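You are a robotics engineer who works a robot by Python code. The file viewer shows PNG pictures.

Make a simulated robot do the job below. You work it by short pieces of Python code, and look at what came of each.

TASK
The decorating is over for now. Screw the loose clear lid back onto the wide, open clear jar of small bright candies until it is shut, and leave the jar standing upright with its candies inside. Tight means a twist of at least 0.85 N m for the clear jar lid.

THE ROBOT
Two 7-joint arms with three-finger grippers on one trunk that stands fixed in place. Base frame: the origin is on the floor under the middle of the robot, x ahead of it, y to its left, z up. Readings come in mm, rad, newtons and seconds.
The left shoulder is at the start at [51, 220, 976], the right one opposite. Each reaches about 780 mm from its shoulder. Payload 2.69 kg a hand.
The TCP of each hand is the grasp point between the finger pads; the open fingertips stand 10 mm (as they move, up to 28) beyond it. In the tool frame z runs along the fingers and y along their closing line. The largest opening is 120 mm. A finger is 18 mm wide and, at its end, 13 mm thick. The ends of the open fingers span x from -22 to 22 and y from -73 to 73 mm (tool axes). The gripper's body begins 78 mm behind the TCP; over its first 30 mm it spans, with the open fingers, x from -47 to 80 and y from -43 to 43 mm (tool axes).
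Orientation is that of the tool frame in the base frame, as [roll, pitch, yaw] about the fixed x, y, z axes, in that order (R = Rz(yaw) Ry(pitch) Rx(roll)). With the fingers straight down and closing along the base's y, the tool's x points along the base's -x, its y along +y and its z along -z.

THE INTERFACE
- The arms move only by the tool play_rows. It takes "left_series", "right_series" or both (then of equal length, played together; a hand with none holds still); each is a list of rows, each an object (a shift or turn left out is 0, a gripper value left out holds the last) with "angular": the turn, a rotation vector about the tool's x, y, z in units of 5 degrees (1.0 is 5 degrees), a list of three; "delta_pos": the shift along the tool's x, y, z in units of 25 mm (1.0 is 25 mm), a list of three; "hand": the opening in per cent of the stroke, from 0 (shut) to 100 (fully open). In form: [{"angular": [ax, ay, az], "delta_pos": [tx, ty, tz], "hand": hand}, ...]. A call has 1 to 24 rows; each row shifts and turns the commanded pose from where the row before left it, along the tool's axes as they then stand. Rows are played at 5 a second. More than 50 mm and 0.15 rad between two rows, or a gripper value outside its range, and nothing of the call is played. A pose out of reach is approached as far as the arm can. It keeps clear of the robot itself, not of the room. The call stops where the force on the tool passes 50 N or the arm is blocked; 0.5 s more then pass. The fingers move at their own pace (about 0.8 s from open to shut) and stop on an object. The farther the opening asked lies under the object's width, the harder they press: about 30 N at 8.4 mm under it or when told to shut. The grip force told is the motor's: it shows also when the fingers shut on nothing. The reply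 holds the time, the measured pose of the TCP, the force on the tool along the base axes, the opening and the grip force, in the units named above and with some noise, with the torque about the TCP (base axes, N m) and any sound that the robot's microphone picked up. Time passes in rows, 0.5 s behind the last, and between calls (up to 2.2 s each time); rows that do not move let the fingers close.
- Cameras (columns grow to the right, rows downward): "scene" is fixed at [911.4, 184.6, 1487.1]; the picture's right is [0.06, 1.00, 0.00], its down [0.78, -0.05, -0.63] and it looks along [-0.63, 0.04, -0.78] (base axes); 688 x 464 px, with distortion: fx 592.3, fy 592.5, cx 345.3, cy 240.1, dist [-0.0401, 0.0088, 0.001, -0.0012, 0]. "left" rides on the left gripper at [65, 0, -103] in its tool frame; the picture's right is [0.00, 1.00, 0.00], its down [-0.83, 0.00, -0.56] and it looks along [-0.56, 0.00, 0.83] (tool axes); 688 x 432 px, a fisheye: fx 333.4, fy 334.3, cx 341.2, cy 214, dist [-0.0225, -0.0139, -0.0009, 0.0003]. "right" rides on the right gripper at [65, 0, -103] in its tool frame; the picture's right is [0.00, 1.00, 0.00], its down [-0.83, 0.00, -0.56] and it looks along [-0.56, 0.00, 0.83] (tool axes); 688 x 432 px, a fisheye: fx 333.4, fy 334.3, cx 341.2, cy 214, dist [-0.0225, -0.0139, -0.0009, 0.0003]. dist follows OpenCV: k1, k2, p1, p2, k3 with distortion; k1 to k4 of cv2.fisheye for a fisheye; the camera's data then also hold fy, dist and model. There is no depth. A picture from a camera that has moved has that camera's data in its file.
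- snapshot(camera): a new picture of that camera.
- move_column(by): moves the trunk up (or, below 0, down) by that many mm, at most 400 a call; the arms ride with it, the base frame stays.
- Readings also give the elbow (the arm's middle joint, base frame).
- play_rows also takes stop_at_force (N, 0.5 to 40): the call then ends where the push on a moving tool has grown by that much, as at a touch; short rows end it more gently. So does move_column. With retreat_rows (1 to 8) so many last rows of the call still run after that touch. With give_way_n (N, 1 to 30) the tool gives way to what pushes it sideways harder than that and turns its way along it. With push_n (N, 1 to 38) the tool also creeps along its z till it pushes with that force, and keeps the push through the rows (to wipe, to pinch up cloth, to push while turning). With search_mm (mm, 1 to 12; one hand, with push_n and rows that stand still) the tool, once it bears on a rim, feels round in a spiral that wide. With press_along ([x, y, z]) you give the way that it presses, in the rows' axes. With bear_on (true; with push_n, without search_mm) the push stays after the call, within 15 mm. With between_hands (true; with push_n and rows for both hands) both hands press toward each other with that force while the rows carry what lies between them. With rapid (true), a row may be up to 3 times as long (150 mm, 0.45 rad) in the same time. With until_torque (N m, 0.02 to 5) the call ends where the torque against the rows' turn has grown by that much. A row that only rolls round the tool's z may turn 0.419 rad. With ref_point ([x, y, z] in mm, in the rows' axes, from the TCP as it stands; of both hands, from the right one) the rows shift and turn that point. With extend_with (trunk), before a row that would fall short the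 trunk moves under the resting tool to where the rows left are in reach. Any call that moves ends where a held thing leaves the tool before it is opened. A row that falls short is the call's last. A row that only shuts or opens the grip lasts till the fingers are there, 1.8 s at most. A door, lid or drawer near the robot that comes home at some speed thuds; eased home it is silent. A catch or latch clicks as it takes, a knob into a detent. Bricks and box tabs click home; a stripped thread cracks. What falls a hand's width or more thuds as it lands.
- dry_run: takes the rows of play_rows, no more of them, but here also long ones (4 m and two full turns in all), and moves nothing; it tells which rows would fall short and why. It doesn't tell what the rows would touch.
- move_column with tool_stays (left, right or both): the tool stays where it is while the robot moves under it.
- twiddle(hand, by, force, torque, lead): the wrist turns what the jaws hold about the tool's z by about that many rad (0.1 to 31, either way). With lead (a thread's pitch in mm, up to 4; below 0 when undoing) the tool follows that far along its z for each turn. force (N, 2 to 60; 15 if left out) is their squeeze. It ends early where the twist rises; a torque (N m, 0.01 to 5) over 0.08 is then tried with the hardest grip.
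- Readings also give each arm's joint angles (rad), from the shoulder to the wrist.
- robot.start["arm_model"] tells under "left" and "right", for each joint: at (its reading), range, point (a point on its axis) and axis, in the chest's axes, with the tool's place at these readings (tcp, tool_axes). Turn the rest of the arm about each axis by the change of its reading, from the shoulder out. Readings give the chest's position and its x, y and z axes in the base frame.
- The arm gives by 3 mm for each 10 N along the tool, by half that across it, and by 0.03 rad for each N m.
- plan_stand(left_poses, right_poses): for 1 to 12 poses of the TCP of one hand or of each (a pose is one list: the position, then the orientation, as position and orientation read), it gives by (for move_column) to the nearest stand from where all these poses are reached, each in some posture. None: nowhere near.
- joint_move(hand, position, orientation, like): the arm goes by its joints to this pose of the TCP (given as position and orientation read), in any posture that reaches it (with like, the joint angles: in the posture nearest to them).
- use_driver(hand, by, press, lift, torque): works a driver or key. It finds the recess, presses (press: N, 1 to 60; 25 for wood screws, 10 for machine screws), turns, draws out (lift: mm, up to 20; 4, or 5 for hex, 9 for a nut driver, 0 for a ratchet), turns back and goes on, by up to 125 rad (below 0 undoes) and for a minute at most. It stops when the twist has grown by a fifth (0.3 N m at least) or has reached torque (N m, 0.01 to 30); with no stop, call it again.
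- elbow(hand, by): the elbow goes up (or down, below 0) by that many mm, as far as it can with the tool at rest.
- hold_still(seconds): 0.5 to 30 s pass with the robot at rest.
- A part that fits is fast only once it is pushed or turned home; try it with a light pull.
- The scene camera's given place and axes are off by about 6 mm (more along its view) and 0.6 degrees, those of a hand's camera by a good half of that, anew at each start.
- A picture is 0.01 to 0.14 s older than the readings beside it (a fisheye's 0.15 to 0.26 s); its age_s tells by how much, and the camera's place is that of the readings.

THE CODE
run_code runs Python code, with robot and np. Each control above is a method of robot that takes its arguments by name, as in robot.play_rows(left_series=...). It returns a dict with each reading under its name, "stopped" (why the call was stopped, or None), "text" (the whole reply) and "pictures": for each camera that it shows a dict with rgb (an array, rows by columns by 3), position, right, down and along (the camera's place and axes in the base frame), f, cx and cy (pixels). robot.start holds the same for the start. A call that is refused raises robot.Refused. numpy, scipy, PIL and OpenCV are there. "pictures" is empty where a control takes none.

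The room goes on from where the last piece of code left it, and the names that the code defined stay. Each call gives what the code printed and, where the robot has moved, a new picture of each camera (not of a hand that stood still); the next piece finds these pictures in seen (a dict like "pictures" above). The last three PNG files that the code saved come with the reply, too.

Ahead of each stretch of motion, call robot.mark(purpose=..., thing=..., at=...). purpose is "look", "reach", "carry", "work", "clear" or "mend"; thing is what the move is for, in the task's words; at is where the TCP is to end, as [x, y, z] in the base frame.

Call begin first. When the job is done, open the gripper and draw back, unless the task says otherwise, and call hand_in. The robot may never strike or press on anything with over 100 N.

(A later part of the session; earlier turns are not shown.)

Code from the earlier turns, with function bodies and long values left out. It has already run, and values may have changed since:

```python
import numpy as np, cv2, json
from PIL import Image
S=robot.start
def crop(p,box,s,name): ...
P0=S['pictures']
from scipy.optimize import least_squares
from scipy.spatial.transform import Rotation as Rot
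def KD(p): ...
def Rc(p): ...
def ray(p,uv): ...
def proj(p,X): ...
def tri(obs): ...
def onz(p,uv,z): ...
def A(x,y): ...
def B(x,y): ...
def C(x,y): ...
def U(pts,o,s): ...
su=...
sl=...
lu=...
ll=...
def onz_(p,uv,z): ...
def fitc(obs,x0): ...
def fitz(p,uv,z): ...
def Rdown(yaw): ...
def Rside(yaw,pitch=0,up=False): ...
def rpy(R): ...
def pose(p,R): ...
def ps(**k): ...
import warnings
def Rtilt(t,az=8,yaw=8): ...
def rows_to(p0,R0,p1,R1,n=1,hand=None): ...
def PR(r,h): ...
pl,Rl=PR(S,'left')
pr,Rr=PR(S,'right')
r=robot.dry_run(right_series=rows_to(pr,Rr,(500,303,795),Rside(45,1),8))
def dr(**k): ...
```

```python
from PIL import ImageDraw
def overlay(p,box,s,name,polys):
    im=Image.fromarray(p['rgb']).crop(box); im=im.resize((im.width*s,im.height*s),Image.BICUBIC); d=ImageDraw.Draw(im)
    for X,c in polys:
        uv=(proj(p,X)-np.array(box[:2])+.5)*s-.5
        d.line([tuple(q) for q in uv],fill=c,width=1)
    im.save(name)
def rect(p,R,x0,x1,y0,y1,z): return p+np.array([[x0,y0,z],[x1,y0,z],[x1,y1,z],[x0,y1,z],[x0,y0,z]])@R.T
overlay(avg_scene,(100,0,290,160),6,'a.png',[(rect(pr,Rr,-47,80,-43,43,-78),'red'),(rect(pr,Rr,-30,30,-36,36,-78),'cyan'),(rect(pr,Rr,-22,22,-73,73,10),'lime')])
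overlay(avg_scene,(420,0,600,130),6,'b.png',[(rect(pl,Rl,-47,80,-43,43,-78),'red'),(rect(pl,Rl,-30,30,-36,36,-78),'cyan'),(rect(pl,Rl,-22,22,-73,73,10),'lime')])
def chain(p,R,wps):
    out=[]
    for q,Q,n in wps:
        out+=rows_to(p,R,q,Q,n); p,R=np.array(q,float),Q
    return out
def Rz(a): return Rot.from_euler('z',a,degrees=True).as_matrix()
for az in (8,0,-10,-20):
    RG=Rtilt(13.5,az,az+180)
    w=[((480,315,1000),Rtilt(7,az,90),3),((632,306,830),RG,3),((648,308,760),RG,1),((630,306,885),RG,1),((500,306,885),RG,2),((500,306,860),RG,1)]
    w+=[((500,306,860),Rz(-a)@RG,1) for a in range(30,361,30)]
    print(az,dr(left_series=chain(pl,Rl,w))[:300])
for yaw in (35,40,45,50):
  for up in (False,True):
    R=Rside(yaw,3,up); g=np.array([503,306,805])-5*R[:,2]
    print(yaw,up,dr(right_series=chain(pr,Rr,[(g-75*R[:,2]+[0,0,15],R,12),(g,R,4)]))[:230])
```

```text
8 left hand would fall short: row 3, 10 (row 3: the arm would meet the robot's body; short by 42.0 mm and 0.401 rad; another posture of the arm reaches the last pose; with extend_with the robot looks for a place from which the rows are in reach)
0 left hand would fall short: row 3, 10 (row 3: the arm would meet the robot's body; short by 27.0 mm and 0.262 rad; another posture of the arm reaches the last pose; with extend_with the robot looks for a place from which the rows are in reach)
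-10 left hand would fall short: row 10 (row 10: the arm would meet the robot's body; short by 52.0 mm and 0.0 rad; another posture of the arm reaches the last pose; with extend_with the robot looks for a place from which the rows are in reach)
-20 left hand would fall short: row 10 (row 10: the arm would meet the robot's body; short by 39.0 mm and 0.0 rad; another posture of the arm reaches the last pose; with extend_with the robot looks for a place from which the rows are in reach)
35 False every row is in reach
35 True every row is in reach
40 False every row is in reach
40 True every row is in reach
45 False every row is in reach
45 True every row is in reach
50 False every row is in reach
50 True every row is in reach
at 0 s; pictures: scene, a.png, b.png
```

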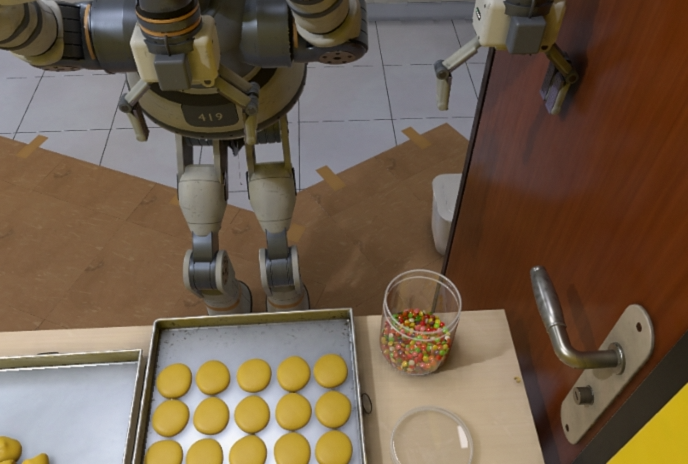

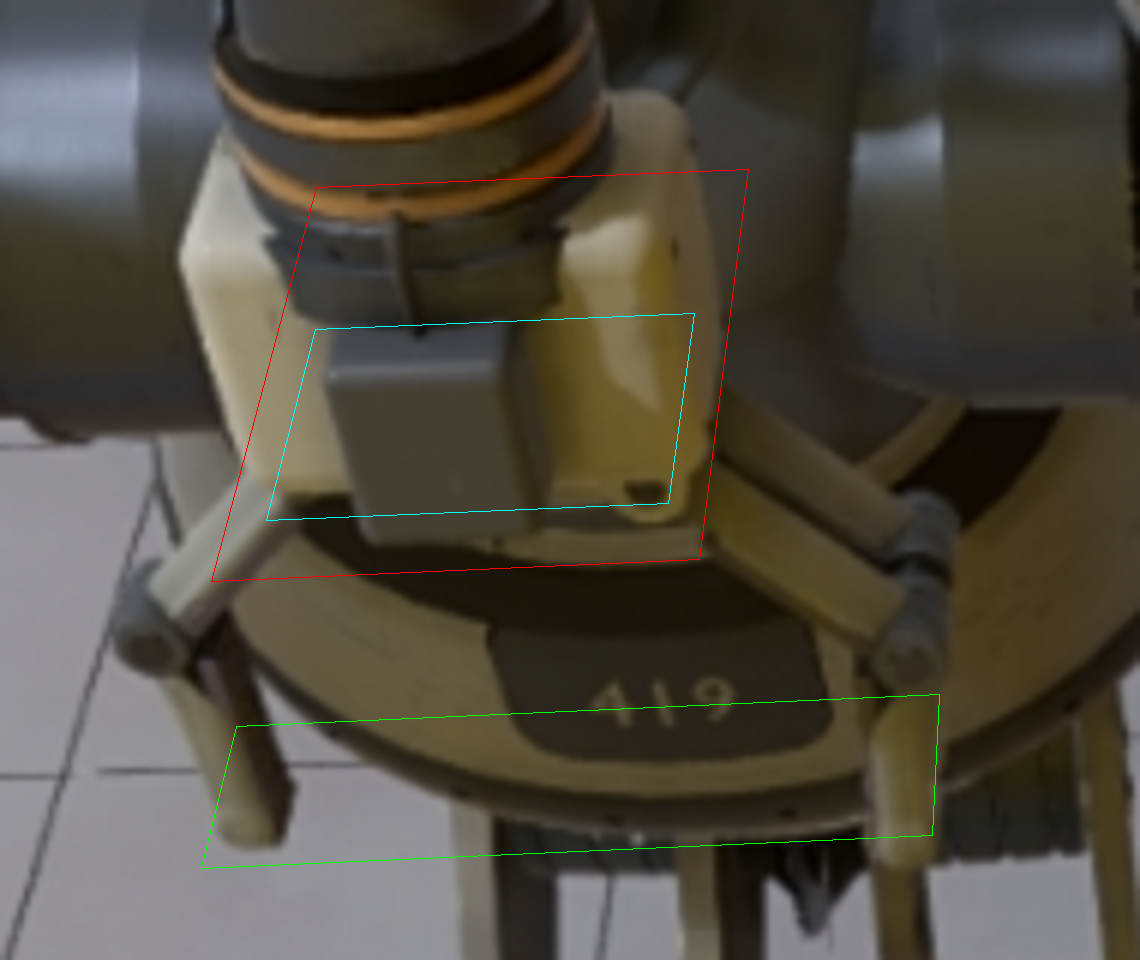

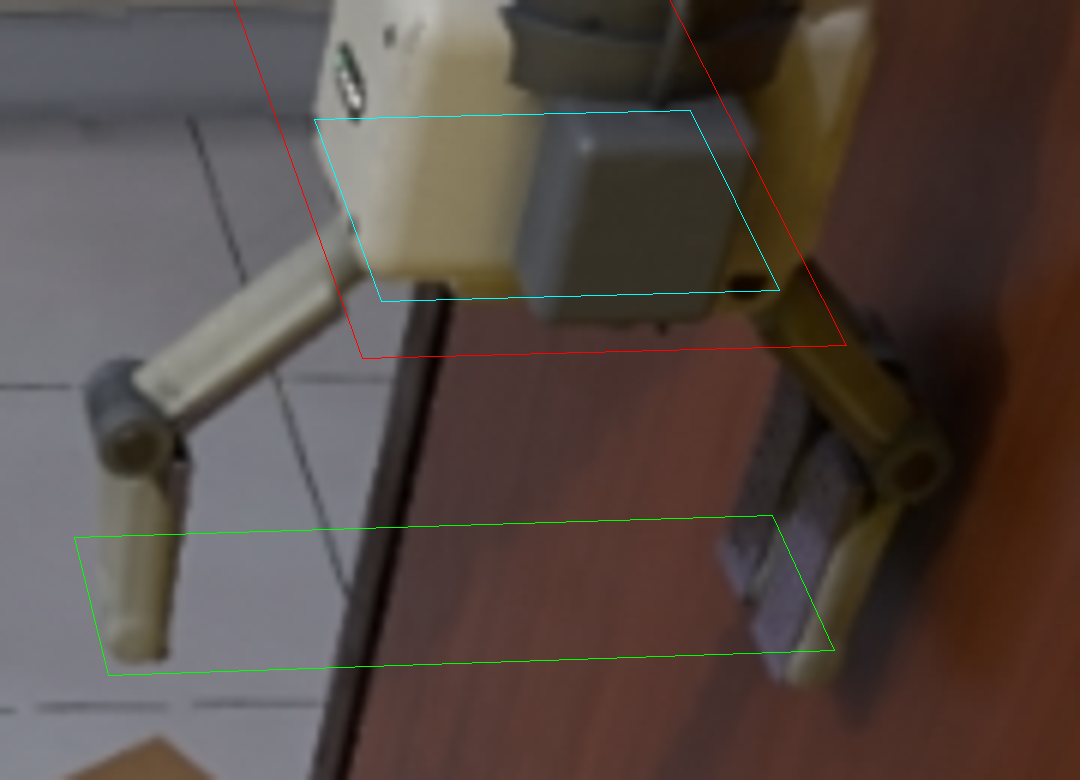

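```python
AM=S['arm_model']
def chest(r): return np.array(r['chest position'],float),np.array(r['chest axes'],float).T
def fk(h,q,ch):
    m=AM[h];pts=np.array(m['point']+[m['tcp']],float);ax=np.array(m['axis'],float);T=np.array(m['tool_axes'],float).T
    for i in range(7):
        Rm=Rot.from_rotvec(ax[i]/np.linalg.norm(ax[i])*(q[i]-m['at'][i])).as_matrix()
        pts[i+1:]=(pts[i+1:]-pts[i])@Rm.T+pts[i];ax[i+1:]=ax[i+1:]@Rm.T;T=Rm@T
    return pts@ch[1].T+ch[0],ch[1]@T
ch=chest(S)
print(fk('left',S['left_joint angles'],ch)[0].round())
def ik(h,p,R,q0,ch,fix=None):
    rg=np.array(AM[h]['range'])
    def f(q):
        P,T=fk(h,q,ch); e=[P[-1]-p,200*Rot.from_matrix(R.T@T).as_rotvec(),0.5*(q-q0)]
        if fix: e.append([100*(q[fix[0]]-fix[1])])
        return np.concatenate(e)
    r=least_squares(f,np.clip(q0,rg[:,0]+1e-3,rg[:,1]-1e-3),bounds=(rg[:,0],rg[:,1]),max_nfev=40)
    return r.x,np.linalg.norm(r.fun[:6])
az=0;RG=Rtilt(13.5,az,az+180)
w=[((480,315,1000),Rtilt(7,az,90),3),((632,306,830),RG,3),((648,308,760),RG,1),((630,306,885),RG,1),((500,306,885),RG,2),((500,306,860),RG,1)]
w+=[((500,306,860),Rz(-a)@RG,1) for a in range(30,331,30)]
q=np.array(S['left_joint angles'])
for p,R,n in w:
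    q,e=ik('left',np.array(p),R,q,ch);print(p,q.round(2),round(e,1),fk('left',q,ch)[0][3].round())
Lr=chain(pl,Rl,w)
for up in (False,True):
    R=Rside(40,3,up); g=np.array([503,306,805])-5*R[:,2]
    Rrw=chain(pr,Rr,[(g-75*R[:,2]+[0,0,15],R,6),(g,R,1)])
    Rrw+= [{'angular':[0,0,0],'delta_pos':[0,0,0]}]*(len(Lr)-len(Rrw))
    print(up,dr(left_series=Lr,right_series=Rrw))
    q=np.array(S['right_joint angles'])
    for s in np.linspace(0.2,1,5):
        q,e=ik('right',pr+(g-75*R[:,2]-pr)*s,Rr@Rot.from_rotvec(Rot.from_matrix(Rr.T@R).as_rotvec()*s).as_matrix(),q,ch);print(q.round(2),round(e,1),fk('right',q,ch)[0][[3,5]].round().tolist())
    q,e=ik('right',g,R,q,ch);print(q.round(2),round(e,1),fk('right',q,ch)[0][[3,5]].round().tolist())
```

```text
[[  53.  155.  977.]
 [  53.  221.  977.]
 [ 103.  197. 1044.]
 [ 228.  168. 1205.]
 [ 276.  236. 1241.]
 [ 344.  402. 1273.]
 [ 344.  402. 1218.]
 [ 344.  402. 1052.]]
(480, 315, 1000) [ 2.39 -0.4  -1.87  1.31  1.44 -2.01  0.6 ] 1.4 [ 310.  132. 1085.]
(632, 306, 830) [ 2.13 -0.22 -1.64  0.79  1.69 -1.51  2.57] 0.0 [ 341.  185. 1008.]
(648, 308, 760) [ 2.01 -0.14 -1.61  0.62  1.72 -1.37  2.65] 0.0 [345. 209. 973.]
(630, 306, 885) [ 2.22 -0.17 -1.66  0.69  1.66 -1.6   2.63] 0.0 [ 338.  199. 1037.]
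(500, 306, 885) [ 2.84 -0.4  -0.83  1.64  1.02 -1.11  2.24] 0.0 [ 257.  127. 1164.]
(500, 306, 860) [ 2.8  -0.4  -0.8   1.68  1.06 -1.04  2.2 ] 0.0 [ 263.  127. 1156.]
(500, 306, 860) [ 2.84 -0.25 -0.71  1.61  0.96 -1.08  1.71] 0.0 [ 265.  166. 1171.]
(500, 306, 860) [ 2.83 -0.12 -0.63  1.48  0.82 -1.17  1.3 ] 0.0 [ 270.  202. 1171.]
(500, 306, 860) [ 2.79 -0.03 -0.55  1.32  0.66 -1.29  0.92] 0.0 [ 280.  227. 1161.]
(500, 306, 860) [ 2.73  0.02 -0.47  1.16  0.49 -1.4   0.54] 0.0 [ 290.  241. 1147.]
(500, 306, 860) [ 2.69  0.03 -0.4   1.05  0.34 -1.47  0.14] 0.0 [ 297.  242. 1136.]
(500, 306, 860) [ 2.69  0.02 -0.31  1.03  0.18 -1.47 -0.28] 0.0 [ 298.  236. 1136.]
(500, 306, 860) [ 2.75  0.   -0.22  1.12  0.01 -1.37 -0.69] 0.0 [ 290.  229. 1148.]
(500, 306, 860) [ 2.83  0.02 -0.12  1.27 -0.15 -1.21 -1.09] 0.0 [ 274.  230. 1168.]
(500, 306, 860) [ 2.93  0.08 -0.02  1.44 -0.33 -1.04 -1.46] 0.0 [ 255.  245. 1187.]
(500, 306, 860) [ 2.97  0.4   0.31  1.58 -0.84 -1.05 -1.64] 0.0 [ 234.  327. 1180.]
(500, 306, 860) [ 2.97  0.61  0.46  1.67 -1.05 -1.05 -2.05] 0.0 [ 218.  377. 1161.]
False left hand would fall short: row 9 (row 9: the arm would meet the robot's body; short by 17.0 mm and 0.0 rad; another posture of the arm reaches the last pose; with extend_with the robot looks for a place from which the rows are in reach)
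[ 2.74  0.08  1.56  1.64  2.    1.45 -1.68] 0.0 [[274.0, -214.0, 1168.0], [299.0, 54.0, 1187.0]]
[ 2.7   0.03  1.48  1.85  1.59  1.2  -1.47] 0.0 [[281.0, -200.0, 1158.0], [267.0, 67.0, 1115.0]]
[ 2.59 -0.08  1.35  1.95  1.01  1.15 -1.18] 0.0 [[300.0, -168.0, 1124.0], [250.0, 79.0, 1026.0]]
[ 2.4  -0.23  1.15  1.89  0.43  1.22 -0.97] 0.0 [[315.0, -128.0, 1068.0], [251.0, 93.0, 926.0]]
[ 2.14 -0.37  0.92  1.62 -0.09  1.26 -0.86] 0.0 [[316.0, -93.0, 990.0], [273.0, 113.0, 821.0]]
[ 1.9  -0.4   1.09  1.18 -0.22  0.94 -1.05] 0.0 [[307.0, -82.0, 931.0], [331.0, 161.0, 817.0]]
True left hand would fall short: row 3, 10 (row 3: the arm would meet the robot's body; short by 27.0 mm and 0.262 rad; another posture of the arm reaches the last pose; with extend_with the robot looks for a place from which the rows are in reach)
[ 2.61  0.21  1.55  1.55  2.28  1.34 -1.42] 0.0 [[295.0, -253.0, 1137.0], [374.0, 1.0, 1183.0]]
[ 2.51  0.32  1.43  1.78  2.14  0.77 -1.01] 0.0 [[307.0, -285.0, 1106.0], [375.0, -23.0, 1099.0]]
[2.12 0.33 1.56 1.96 1.13 0.58 0.01] 0.0 [[336.0, -288.0, 1004.0], [350.0, -18.0, 1001.0]]
[1.48 0.14 1.82 1.94 0.22 0.83 0.52] 0.0 [[305.0, -232.0, 830.0], [311.0, 28.0, 903.0]]
[ 1.07 -0.17  1.88  1.62 -0.57  0.83  1.03] 0.0 [[223.0, -143.0, 751.0], [273.0, 113.0, 821.0]]
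[ 1.19 -0.36  1.95  1.18 -0.63  0.62  1.16] 0.0 [[237.0, -91.0, 789.0], [331.0, 161.0, 817.0]]
at 0 s; pictures: scene
```

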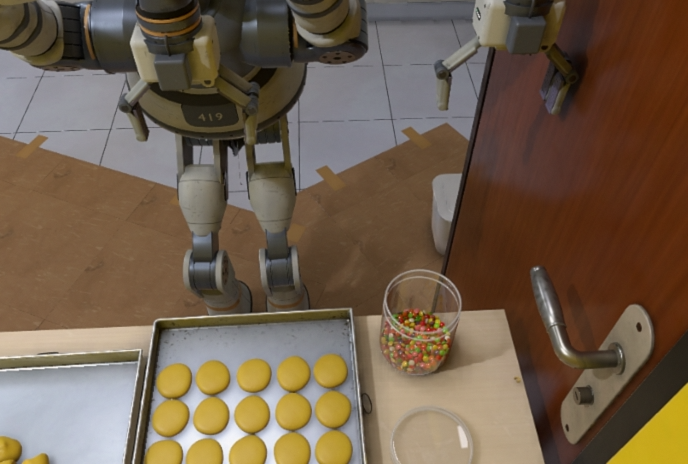

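```python
from scipy.interpolate import CubicSpline
from scipy.spatial import cKDTree
def boxpts(x0,x1,y0,y1,z0,z1,st=8):
    g=[np.linspace(a,b,max(2,int(abs(b-a)/st)+1)) for a,b in((x0,x1),(y0,y1),(z0,z1))]
    return np.array(np.meshgrid(*g)).reshape(3,-1).T
def tipz(w): return 28-57+np.sqrt(57**2-(41.6-(120-w)/2)**2)
def grip_pts(w=120):
    h=w/2;t=tipz(w);P=[]
    for s,xw in((1,22),(-1,9)):
        P+=[boxpts(-xw,xw,s*h,s*(h+13),t-42,t),boxpts(-xw-2,xw+2,s*(h+3),s*(h+19),t-56,t-40)]
        for a in np.linspace(0,1,6): P.append(boxpts(-xw,xw,s*(30+(h-19)*a-7),s*(30+(h-19)*a+7),-80+(t+32)*a-6,-80+(t+32)*a+6))
    P+=[boxpts(-25,25,-43,43,-140,-78),boxpts(-47,-25,-16,16,-120,-82),boxpts(25,80,-18,18,-130,-86)]
    th=np.linspace(0,2*np.pi,16)
    for z in range(-260,-135,15):P.append(np.c_[42*np.cos(th),42*np.sin(th),z+0*th])
    return np.vstack(P)
def dcyl(X,c,r,zt): 
    a=np.linalg.norm(X[:,:2]-c,axis=1)-r;b=X[:,2]-zt;return np.where((a>0)&(b>0),np.hypot(a,b),np.maximum(a,b)).min()
def dbox(X,lo,hi):
    d=np.maximum(np.array(lo)-X,X-np.array(hi));return (np.linalg.norm(np.maximum(d,0),axis=1)+np.minimum(d.max(1),0)).min()
JAR=np.array([503.,306])
def clear(path,w=120):
    G=grip_pts(w);X=np.vstack([p+G@R.T for p,R in path])
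    return {k:round(float(v),1) for k,v in dict(jar=dcyl(X,JAR,51,854),dark=dcyl(X,(783,323),42,850),door=483-X[:,1].max(),handle=dbox(X,(522,414,933),(655,440,960)),tray=dbox(X,(450,-70,738),(725,224,772)),table=dbox(X,(450,-900,715),(1100,452,739))).items()}
def spline(pts,n,ease=True):
    pts=np.array(pts,float);s=np.r_[0,np.cumsum(np.linalg.norm(np.diff(pts,axis=0),axis=1))];s/=s[-1]
    u=np.arange(1,n+1)/n
    if ease:u=0.35*u+0.65*(3*u**2-2*u**3)
    return CubicSpline(s,pts,bc_type='natural')(u)
def mkrows(p,R,path,hand=None):
    out=[]
    for i,(q,Q) in enumerate(path):
        r={'angular':(np.degrees(Rot.from_matrix(R.T@Q).as_rotvec())/5).tolist(),'delta_pos':(R.T@(np.array(q)-p)/25).tolist()}
        if hand is not None:r['hand']=float(hand[i] if np.ndim(hand) else hand)
        out.append(r);p,R=np.array(q,float),Q
    return out
def mx(rows): return max(np.linalg.norm(r['delta_pos'])*25 for r in rows),max(np.radians(np.linalg.norm(r['angular'])*5) for r in rows)
def slerp(R0,R1,s): return R0@Rot.from_rotvec(Rot.from_matrix(R0.T@R1).as_rotvec()*s).as_matrix()
n=24
v=np.ones(n);v[0]=v[-1]=.4;v[1]=v[-2]=.8;u=np.cumsum(v)/v.sum()
AZ=0;TL=13.5
Lp=[(p,Rtilt(TL*min(1,s*1.0)**1.5,AZ,(180+AZ)*s)) for p,s in zip(spline([pl,(410,345,1000),(510,312,935),(590,307,885),(634,308,822)],n),u)]
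RS=Rside(38,1,True);g=np.array([503,306,805])-6*RS[:,2]
v=np.ones(n);v[0]=.4;v[1]=.8;v[-4:]=[.8,.5,.2,0];ur=np.cumsum(v)/v.sum()
Rp=[(p,slerp(Rr,RS,s)) for p,s in zip(spline([pr,(365,100,925),g-135*RS[:,2]+[8,-8,25],g-60*RS[:,2]+[0,0,3]],n),ur)]
print(clear(Lp),clear(Rp),clear([(pl,Rl)]))
G=grip_pts()
print([round(cKDTree(a+G@A_.T).query(b+G@B_.T)[0].min()) for (a,A_),(b,B_) in zip(Lp,Rp)])
Lrows=mkrows(pl,Rl,Lp);Rrows=mkrows(pr,Rr,Rp);print(mx(Lrows),mx(Rrows))
print(dr(left_series=Lrows,right_series=Rrows))
```

```text
{'jar': 9.5, 'dark': 89.2, 'door': 6.2, 'handle': 36.7, 'tray': 36.9, 'table': 68.2} {'jar': 30.8, 'dark': 257.4, 'door': 153.9, 'handle': 179.1, 'tray': 13.7, 'table': 46.7} {'jar': 213.0, 'dark': 433.3, 'door': 3.1, 'handle': 177.6, 'tray': 304.8, 'table': 314.1}
[200, 193, 186, 181, 174, 169, 162, 148, 138, 134, 127, 122, 103, 89, 83, 84, 90, 89, 86, 87, 91, 96, 100, 101]
(np.float64(22.207514302177934), np.float64(0.14106607246153868)) (np.float64(19.563108312137118), np.float64(0.1291368465334252))
every row is in reach
at 0 s; pictures: scene
```

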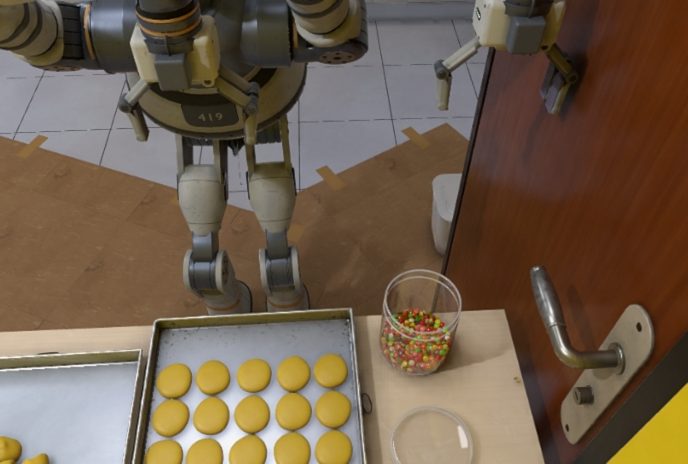

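```python
Lp=[(p,Rtilt(TL*s**1.5,AZ,(180+AZ)*s)) for p,s in zip(spline([pl,(405,345,1005),(510,312,950),(600,307,908),(636,308,830)],n),u)]
c=clear(Lp);print(c)
Lrows=mkrows(pl,Rl,Lp);t=dr(left_series=Lrows,right_series=Rrows);print(t)
assert c['jar']>20 and t.startswith('every')
robot.mark(purpose='reach',thing='clear lid (left hand) and candy jar (right hand)',at=[636,308,830])
r=robot.play_rows(left_series=Lrows,right_series=Rrows);print(r['text'])
cl,cr=Lp[-1],Rp[-1]
```

```text
{'jar': 25.9, 'dark': 89.1, 'door': 6.6, 'handle': 32.5, 'tray': 44.6, 'table': 76.2}
every row is in reach
time_s: 5.4
left_position: [634.3, 308.8, 831.3]
left_orientation: [-3.141, -0.234, 0.003]
left_contact_force: [-0.4, -0.3, -0.6]
left_torque: [0.0, 0.01, -0.03]
left_gripper_width: 119.8
left_finger_force: 0.0
left_joint angles: [2.274, -0.157, -1.211, 0.714, 1.285, -1.351, 2.623]
left_elbow: [337.7, 201.7, 1041.0]
right_position: [450.7, 265.6, 808.2]
right_orientation: [-3.036, -1.557, 0.555]
right_contact_force: [0.6, -0.7, -0.7]
right_torque: [-0.02, 0.0, 0.03]
right_gripper_width: 120.1
right_finger_force: 0.1
right_joint angles: [1.189, -0.199, 1.768, 1.501, -0.658, 0.874, 1.264]
right_elbow: [241.0, -134.4, 770.2]
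left joints allow a turn about the tool's z of: [5.76, -0.349]
right joints allow a turn about the tool's z of: [0.524, -2.967]
trunk travel left (down, up): [-347.0, 90.0]
chest position: [34.6, 0.9, 985.3]
chest axes: [[0.8986, 0.0001, -0.4388], [0.0, 1.0, 0.0001], [0.4388, -0.0001, 0.8986]]
at 5 s; pictures: scene, right, left
```

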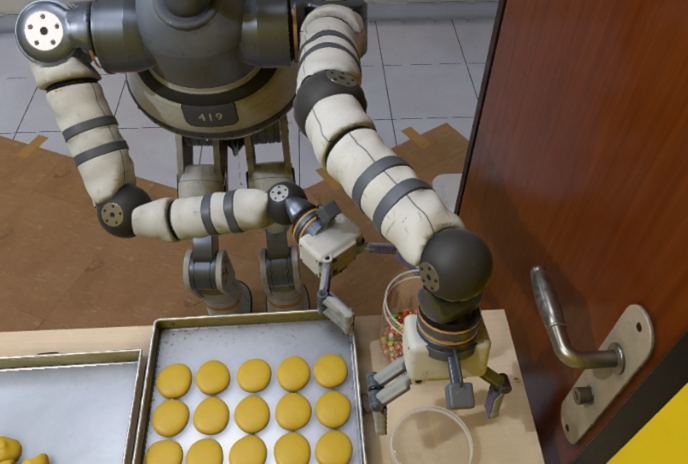

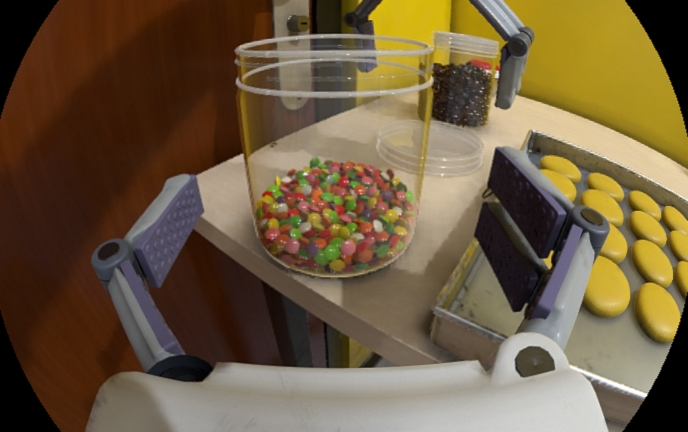

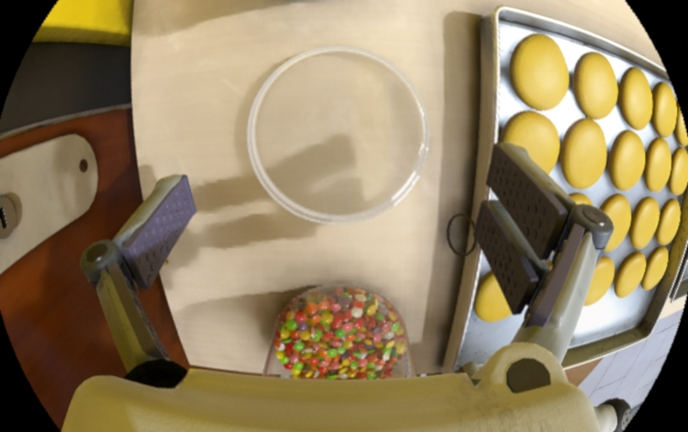

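```python
def avg(c,n=5):
    ims=[robot.snapshot(camera=c)['pictures'][c] for i in range(n)]
    p=dict(ims[0]);p['rgb']=np.mean([i['rgb'] for i in ims],0).round().astype(np.uint8);return p
P1={c:avg(c) for c in ('scene','left','right')};r1=r
for c in P1: print(c,P1[c]['position'],P1[c]['along'],P1[c]['age_s'],seen[c]['position'])
crop(P1['right'],(360,100,500,195),8,'a.png')
crop(P1['left'],(230,30,450,240),5,'b.png')
crop(P1['right'],(220,20,450,290),5,'c.png')
```

```text
scene [ 911.4  184.6 1487.1] [-0.6273  0.0392 -0.7778] 0.086 [ 911.4  184.6 1487.1]
left [673.9 309.2 947.1] [-3.471e-01  4.000e-04 -9.379e-01] 0.195 [673.9 309.2 947.1]
right [369.5 202.8 875.1] [ 0.6512  0.5038 -0.5675] 0.241 [369.5 202.8 875.1]
at 5 s; pictures: a.png, b.png, c.png
```

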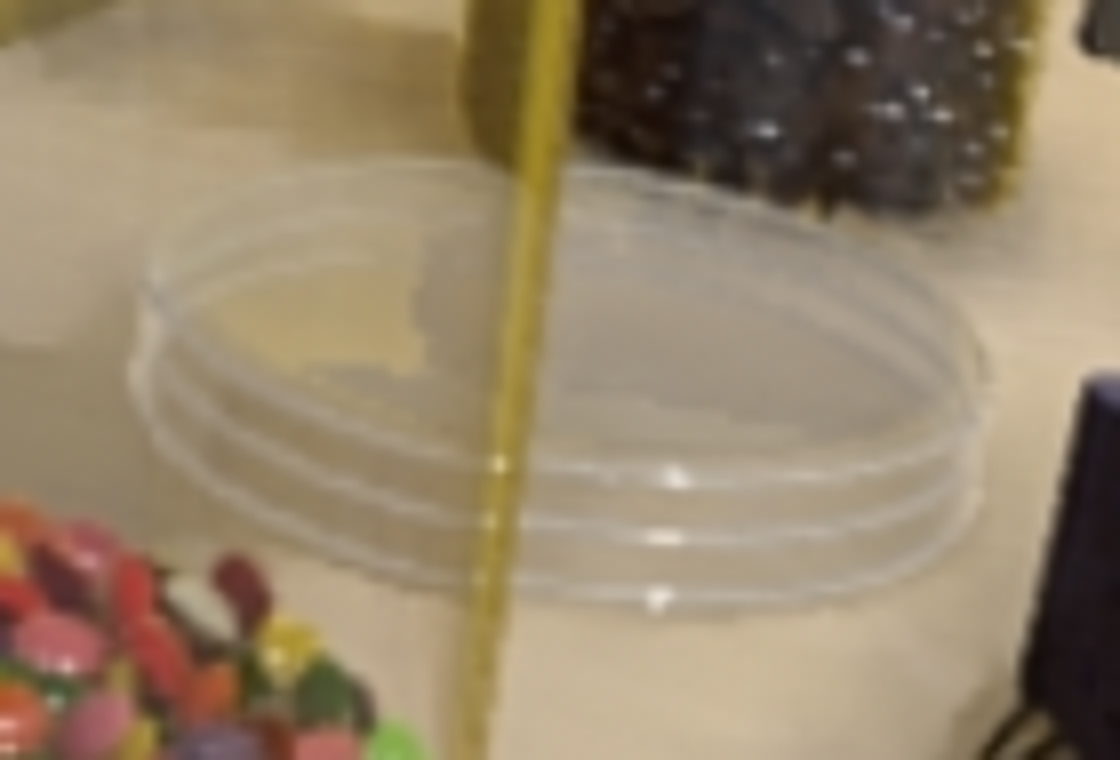

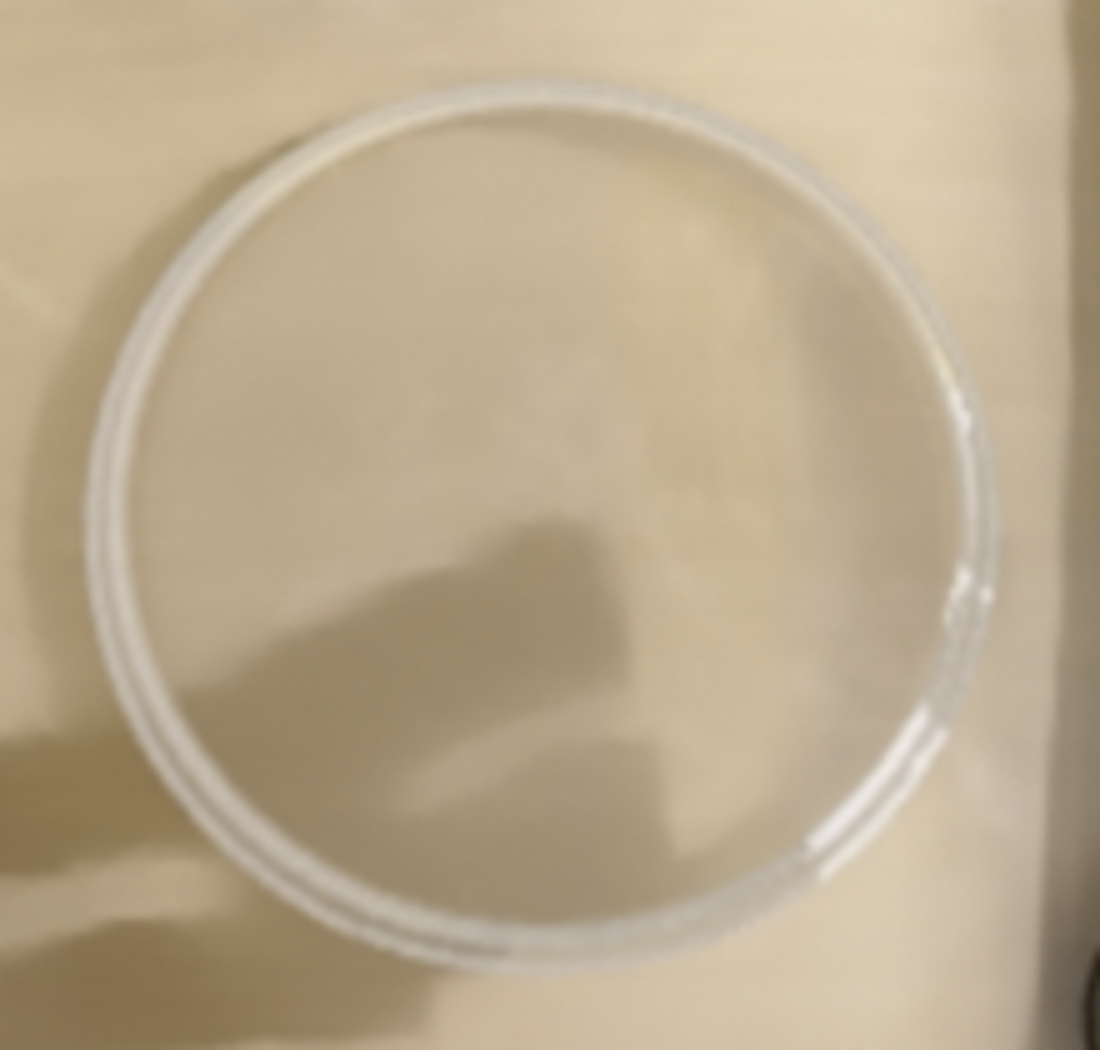

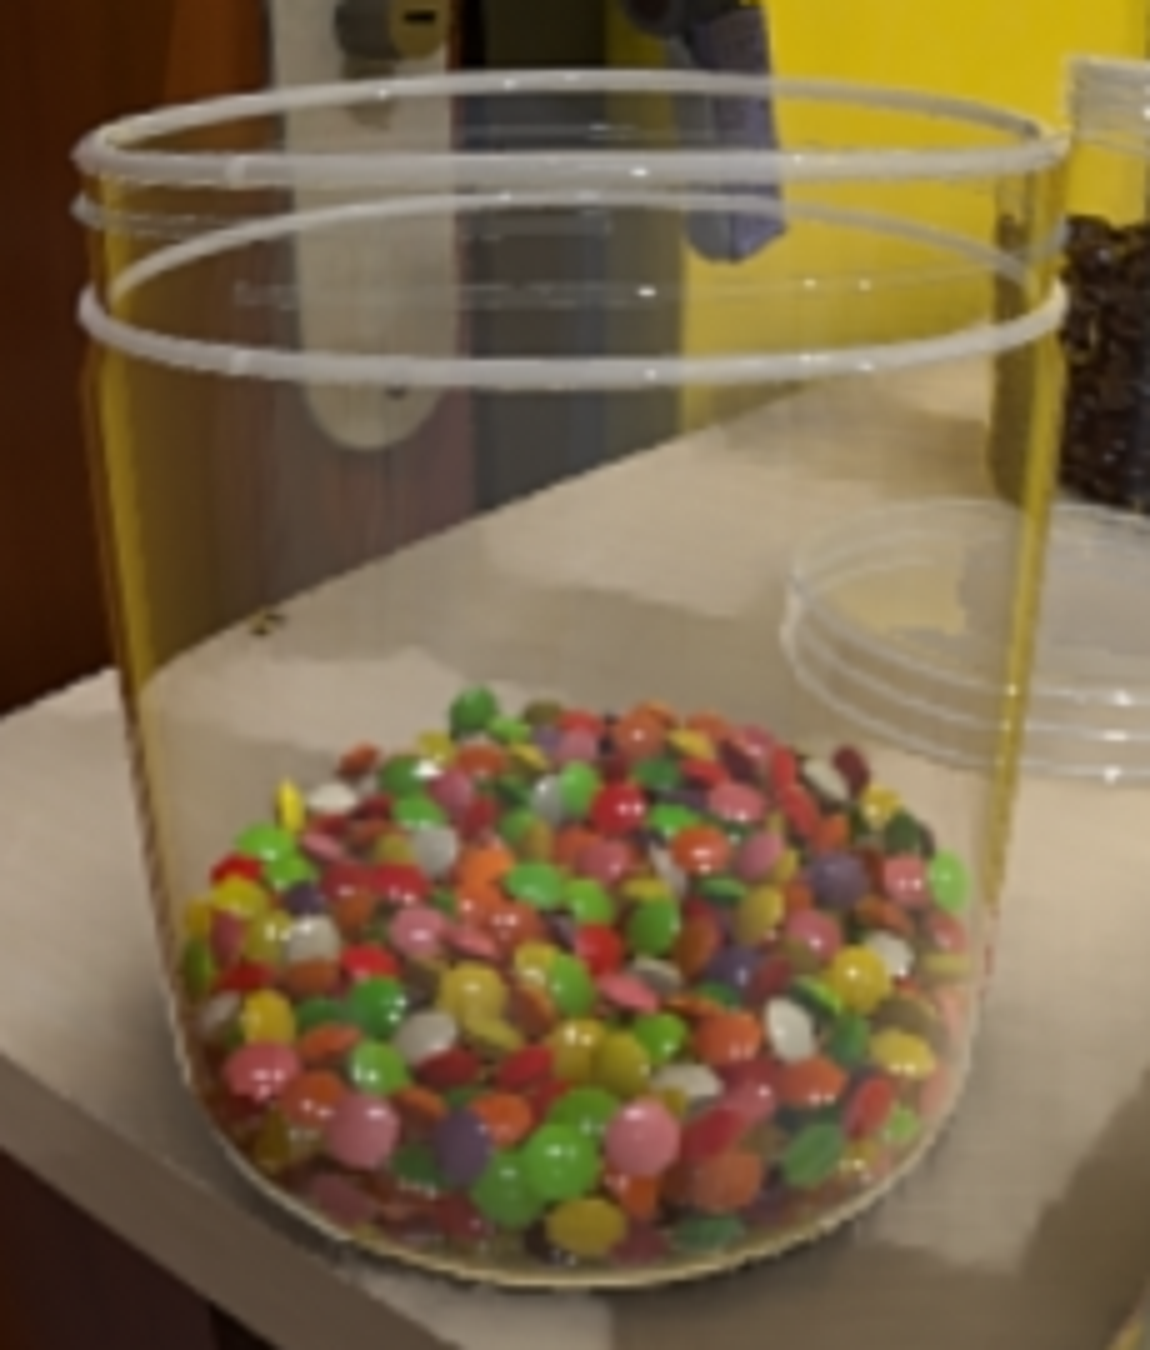

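```python
def fing(p,R,w=120):
    t=tipz(w);h=w/2
    return [(p+np.array([[a,y,t-40],[a,y,t],[b,y,t],[b,y,t-40]])@R.T,'lime') for a,b,y in((9,-9,-h),(22,4,h),(-4,-22,h))]
for h,nm in(('left','a'),('right','b')):
    p,R=PR(r1,h)
    print(R.T@(P1[h]['position']-p),(Rc(P1[h])@R).round(4))
    overlay(P1[h],(130,130,220,300),6,'t1.jpg',fing(p,R));overlay(P1[h],(460,130,560,300),6,'t2.jpg',fing(p,R))
    Image.fromarray(np.hstack([np.array(Image.open('t1.jpg')),np.array(Image.open('t2.jpg'))])).save(nm+'.png')
crop(P1['scene'],(270,180,540,464),4,'c.png')
```

```text
[  65.37235029   -0.34251531 -103.46157983] [[-3.000e-03  1.000e+00 -9.000e-04]
 [-8.318e-01 -3.000e-03 -5.551e-01]
 [-5.551e-01 -9.000e-04  8.318e-01]]
[  65.48501843   -0.33066382 -103.55912815] [[ 4.300e-03  1.000e+00 -2.000e-04]
 [-8.310e-01  3.500e-03 -5.562e-01]
 [-5.562e-01  2.600e-03  8.310e-01]]
at 5 s; pictures: a.png, b.png, c.png
```

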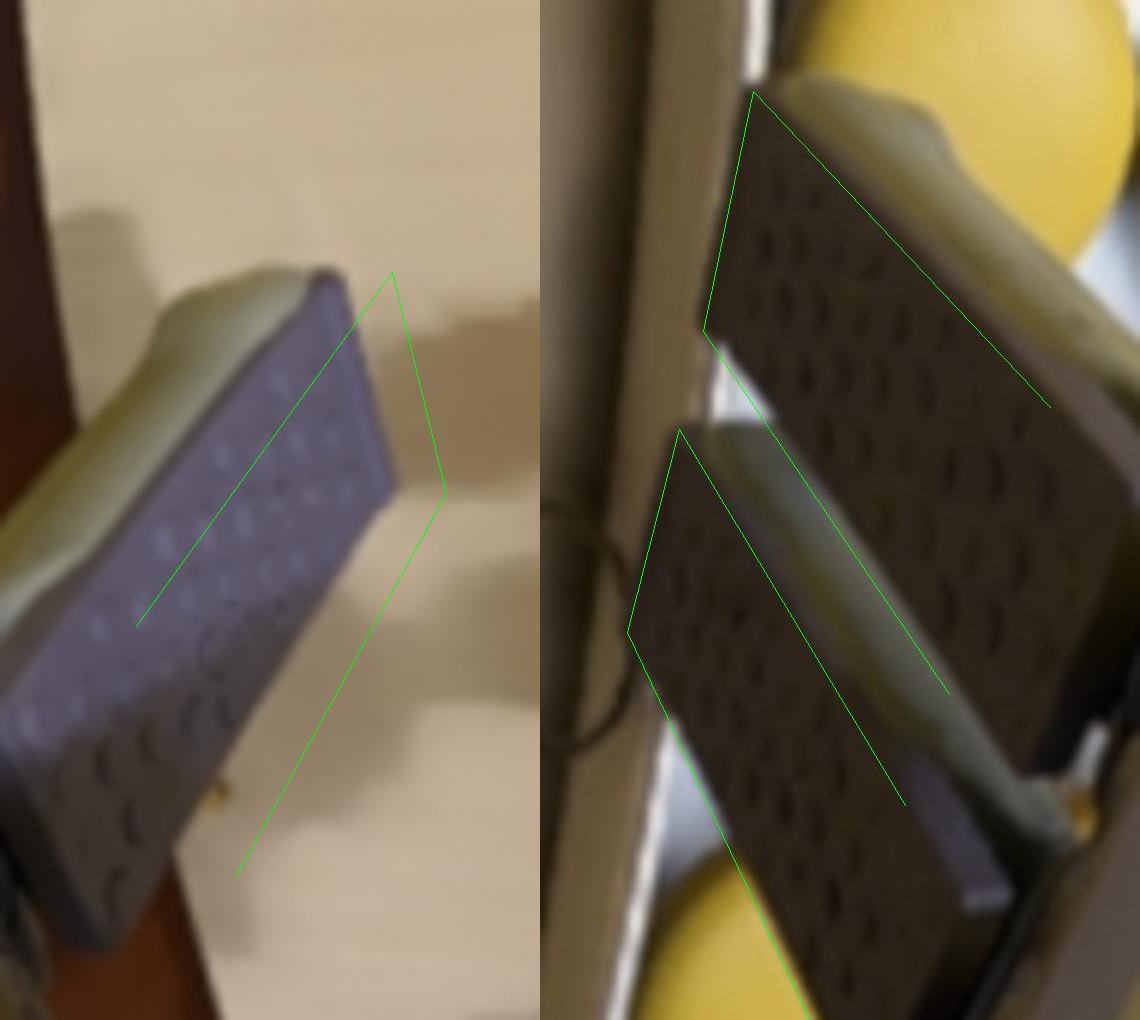

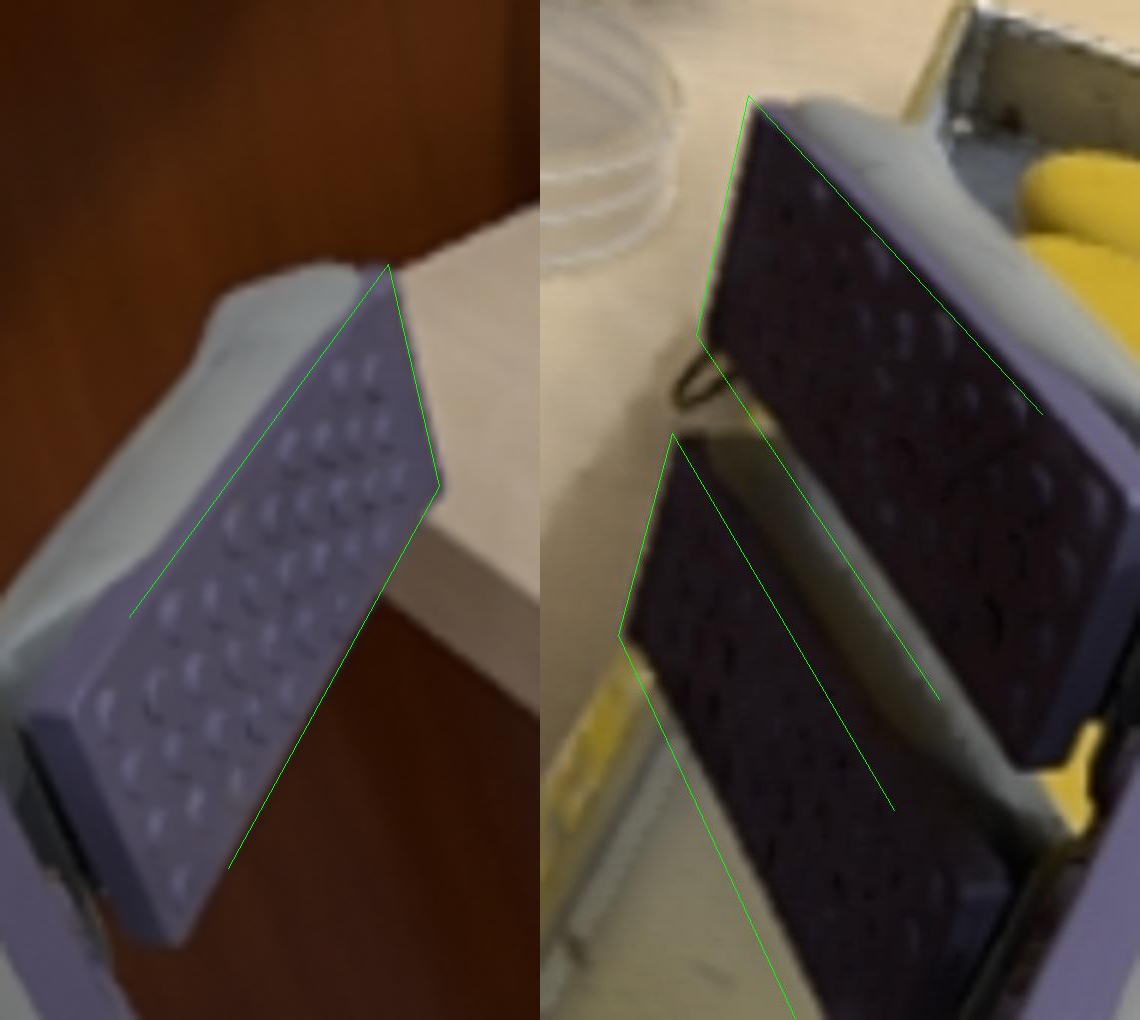

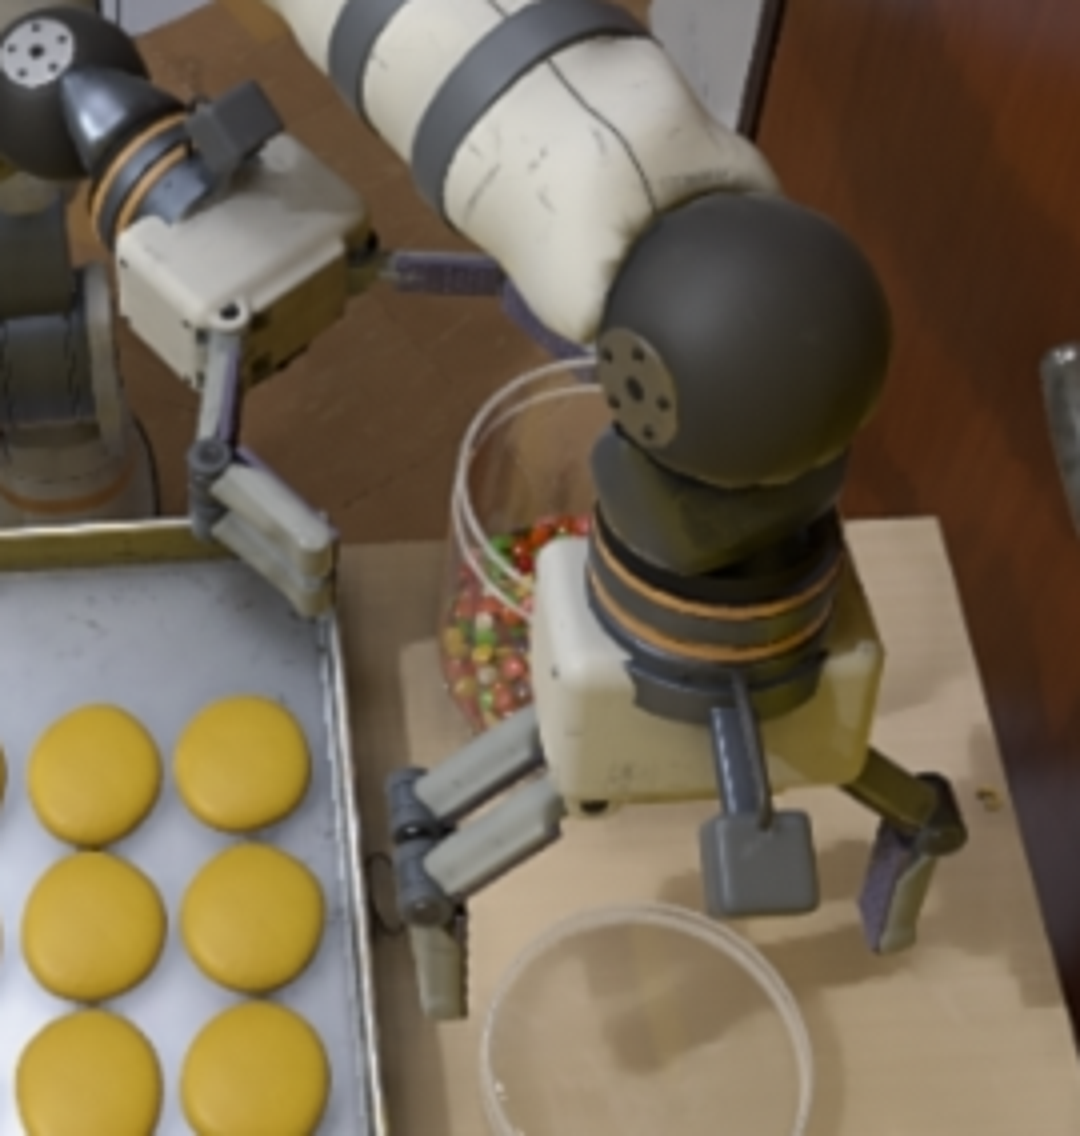

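```python
def corr(p,d):
    q=dict(p);M=Rc(p);q['position']=p['position']+M.T@d[:3];M2=Rot.from_rotvec(np.radians(d[3:6])).as_matrix()@M
    q['right'],q['down'],q['along']=M2;return q
TH=np.linspace(0,2*np.pi,241)
def circ(c,z,r,R=None):
    X=np.c_[r*np.cos(TH),r*np.sin(TH),0*TH]
    return (X if R is None else X@R.T)+np.array([c[0],c[1],z])
def cdist(p,X,uv):
    Q=proj(p,X);d=Q[1:]-Q[:-1];w=uv[:,None]-Q[None,:-1];t=np.clip((w*d).sum(2)/(d*d).sum(1),0,1);e=w-t[...,None]*d
    i=np.argmin((e**2).sum(2),1);k=np.arange(len(uv));dd=d[i]/np.linalg.norm(d[i],axis=1,keepdims=True)
    return dd[:,0]*w[k,i,1]-dd[:,1]*w[k,i,0]
FP=np.array([[9,-60,10],[-9,-60,10],[22,60,10],[4,60,10],[-4,60,10],[-22,60,10.]])
fl=np.vstack([U([(341,270),(399,490)],(130,130),6),U([(748-540,84),(699-540,327),(676-540,424),(626-540,634)],(460,130),6)])
fr=np.vstack([U([(392,266),(444,490)],(130,130),6),U([(756-540,100),(704-540,338),(678-540,434),(625-540,637)],(460,130),6)])
ru=U([(90,150),(160,118),(260,97),(385,86),(570,77),(700,82),(850,98),(980,124),(1050,147),(950,159),(800,166),(640,171),(430,173),(240,171),(140,165)],(220,20),5)
rl=U([(90,310),(140,342),(240,362),(430,374),(650,373),(860,361),(990,336),(1055,300),(980,255),(860,220),(700,201),(550,198),(380,208),(250,232),(160,263)],(220,20),5)
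rtop=U([(155,290),(240,378),(370,436),(500,464),(675,477),(820,472),(930,445),(975,390),(930,305),(800,225),(680,185),(600,172),(400,165),(280,185),(190,232)],(360,100),8)
rbot=U([(140,380),(190,470),(300,528),(420,568),(540,590),(660,599),(800,590),(900,560),(965,505),(340,260),(250,278)],(360,100),8)
lout=U([(540,79),(400,98),(280,158),(170,268),(108,390),(85,530),(105,680),(175,808),(290,912),(420,963),(550,976),(700,947),(830,876),(945,735),(992,595),(990,450),(940,310),(850,198),(700,106)],(230,30),5)
base={'s':P0['scene'],'l0':P0['left'],'r0':P0['right'],'l1':P1['left'],'r1':P1['right']}
PTS=[[('s',A(821,296)),('l0',B(710,74)),('r0',C(710,177))],
     [('s',A(886,648)),('l0',B(677,361)),('r1',U([(265,625)],(220,20),5)[0]),('l1',U([(212,797)],(130,130),6)[0])]]
def cams(x): return {k:corr(p,x[{'s':0,'l':6,'r':12}[k[0]]:][:6]) for k,p in base.items()}
pL,RL=PR(r1,'left');pR,RR=PR(r1,'right')
def res(x,parts=False):
    c=cams(x);J=x[18:20];zu,zl,ru_,rl_=x[20:24];L=x[24:26];zt,zb,rL=x[26:29]
    e=[x[0:3]/6,x[3:6]/.6,x[6:9]/3,x[9:12]/.35,x[12:15]/3,x[15:18]/.35,
       (proj(c['l1'],pL+FP@RL.T)-fl).ravel()/1.0,(proj(c['r1'],pR+FP@RR.T)-fr).ravel()/1.0,
       cdist(c['s'],circ(J,zu,ru_),su)/.6,cdist(c['s'],circ(J,zl,rl_),sl)/.6,cdist(c['l0'],circ(J,zu,ru_),lu)/.7,cdist(c['l0'],circ(J,zl,rl_),ll)/.7,
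       cdist(c['r1'],circ(J,zu,ru_),ru)/.6,cdist(c['r1'],circ(J,zl,rl_),rl)/.6,
       cdist(c['r1'],circ(L,zt,rL),rtop)/.6,cdist(c['r1'],circ(L,zb,rL),rbot)/.6,cdist(c['l1'],circ(L,zt,rL+1),lout)/.6]
    for i,o in enumerate(PTS): e.append(np.concatenate([proj(c[k],x[29+3*i:32+3*i])[0]-uv for k,uv in o])/.7)
    return e if parts else np.concatenate(e)
x0=np.r_[np.zeros(18),503,306,853,836,48.5,49,652,308,754,739,51,450,450,738,567,442,738]
o=least_squares(res,x0);X=o.x;sd_=np.sqrt(np.diag(np.linalg.inv(o.jac.T@o.jac)))
np.set_printoptions(suppress=True,precision=2,linewidth=150)
print(X[:18].reshape(3,6));print('jar',X[18:24],sd_[18:24]);print('lid',X[24:29],sd_[24:29]);print(X[29:],sd_[29:])
print([round(float(np.sqrt(np.mean(e**2))),2) for e in res(X,True)])
CAL={'scene':X[:6],'left':X[6:12],'right':X[12:18]};c=cams(X)
J=X[18:20];L=X[24:26]
overlay(c['r1'],(220,20,500,290),4,'a.png',[(circ(J,X[20],X[22]),'red'),(circ(J,X[21],X[23]),'red'),(circ(J,805,50),'lime'),(circ(J,750,50),'lime'),(circ(L,X[26],X[28]),'red'),(circ(L,X[27],X[28]),'red')]+fing(pL,RL))
overlay(corr(P1['scene'],X[:6]),(270,180,540,464),4,'b.png',[(circ(J,X[20],X[22]),'red'),(circ(L,X[26],X[28]),'red'),(circ(L,X[27],X[28]),'red')]+fing(pL,RL)+fing(pR,RR))
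```

```text
[[ 2.13 -2.    6.91 -0.46  0.1  -0.09]
 [ 2.06 -1.32  3.62  0.65  0.13  0.07]
 [-1.61 -0.62 -0.62  0.19 -0.47 -0.45]]
jar [499.73 308.22 861.12 845.53  47.16  47.66] [0.43 0.34 0.25 0.26 0.18 0.17]
lid [648.77 310.05 764.21 750.59  49.65] [0.2  0.22 0.32 0.35 0.13]
[449.02 447.6  751.25 562.98 437.63 752.31] [0.84 0.91 1.43 0.51 0.55 0.66]
[0.72, 0.46, 0.84, 1.11, 0.35, 1.12, 0.81, 1.03, 0.84, 0.74, 0.94, 0.72, 1.46, 0.85, 1.28, 1.38, 0.9, 1.01, 1.54]
at 5 s; pictures: a.png, b.png
```

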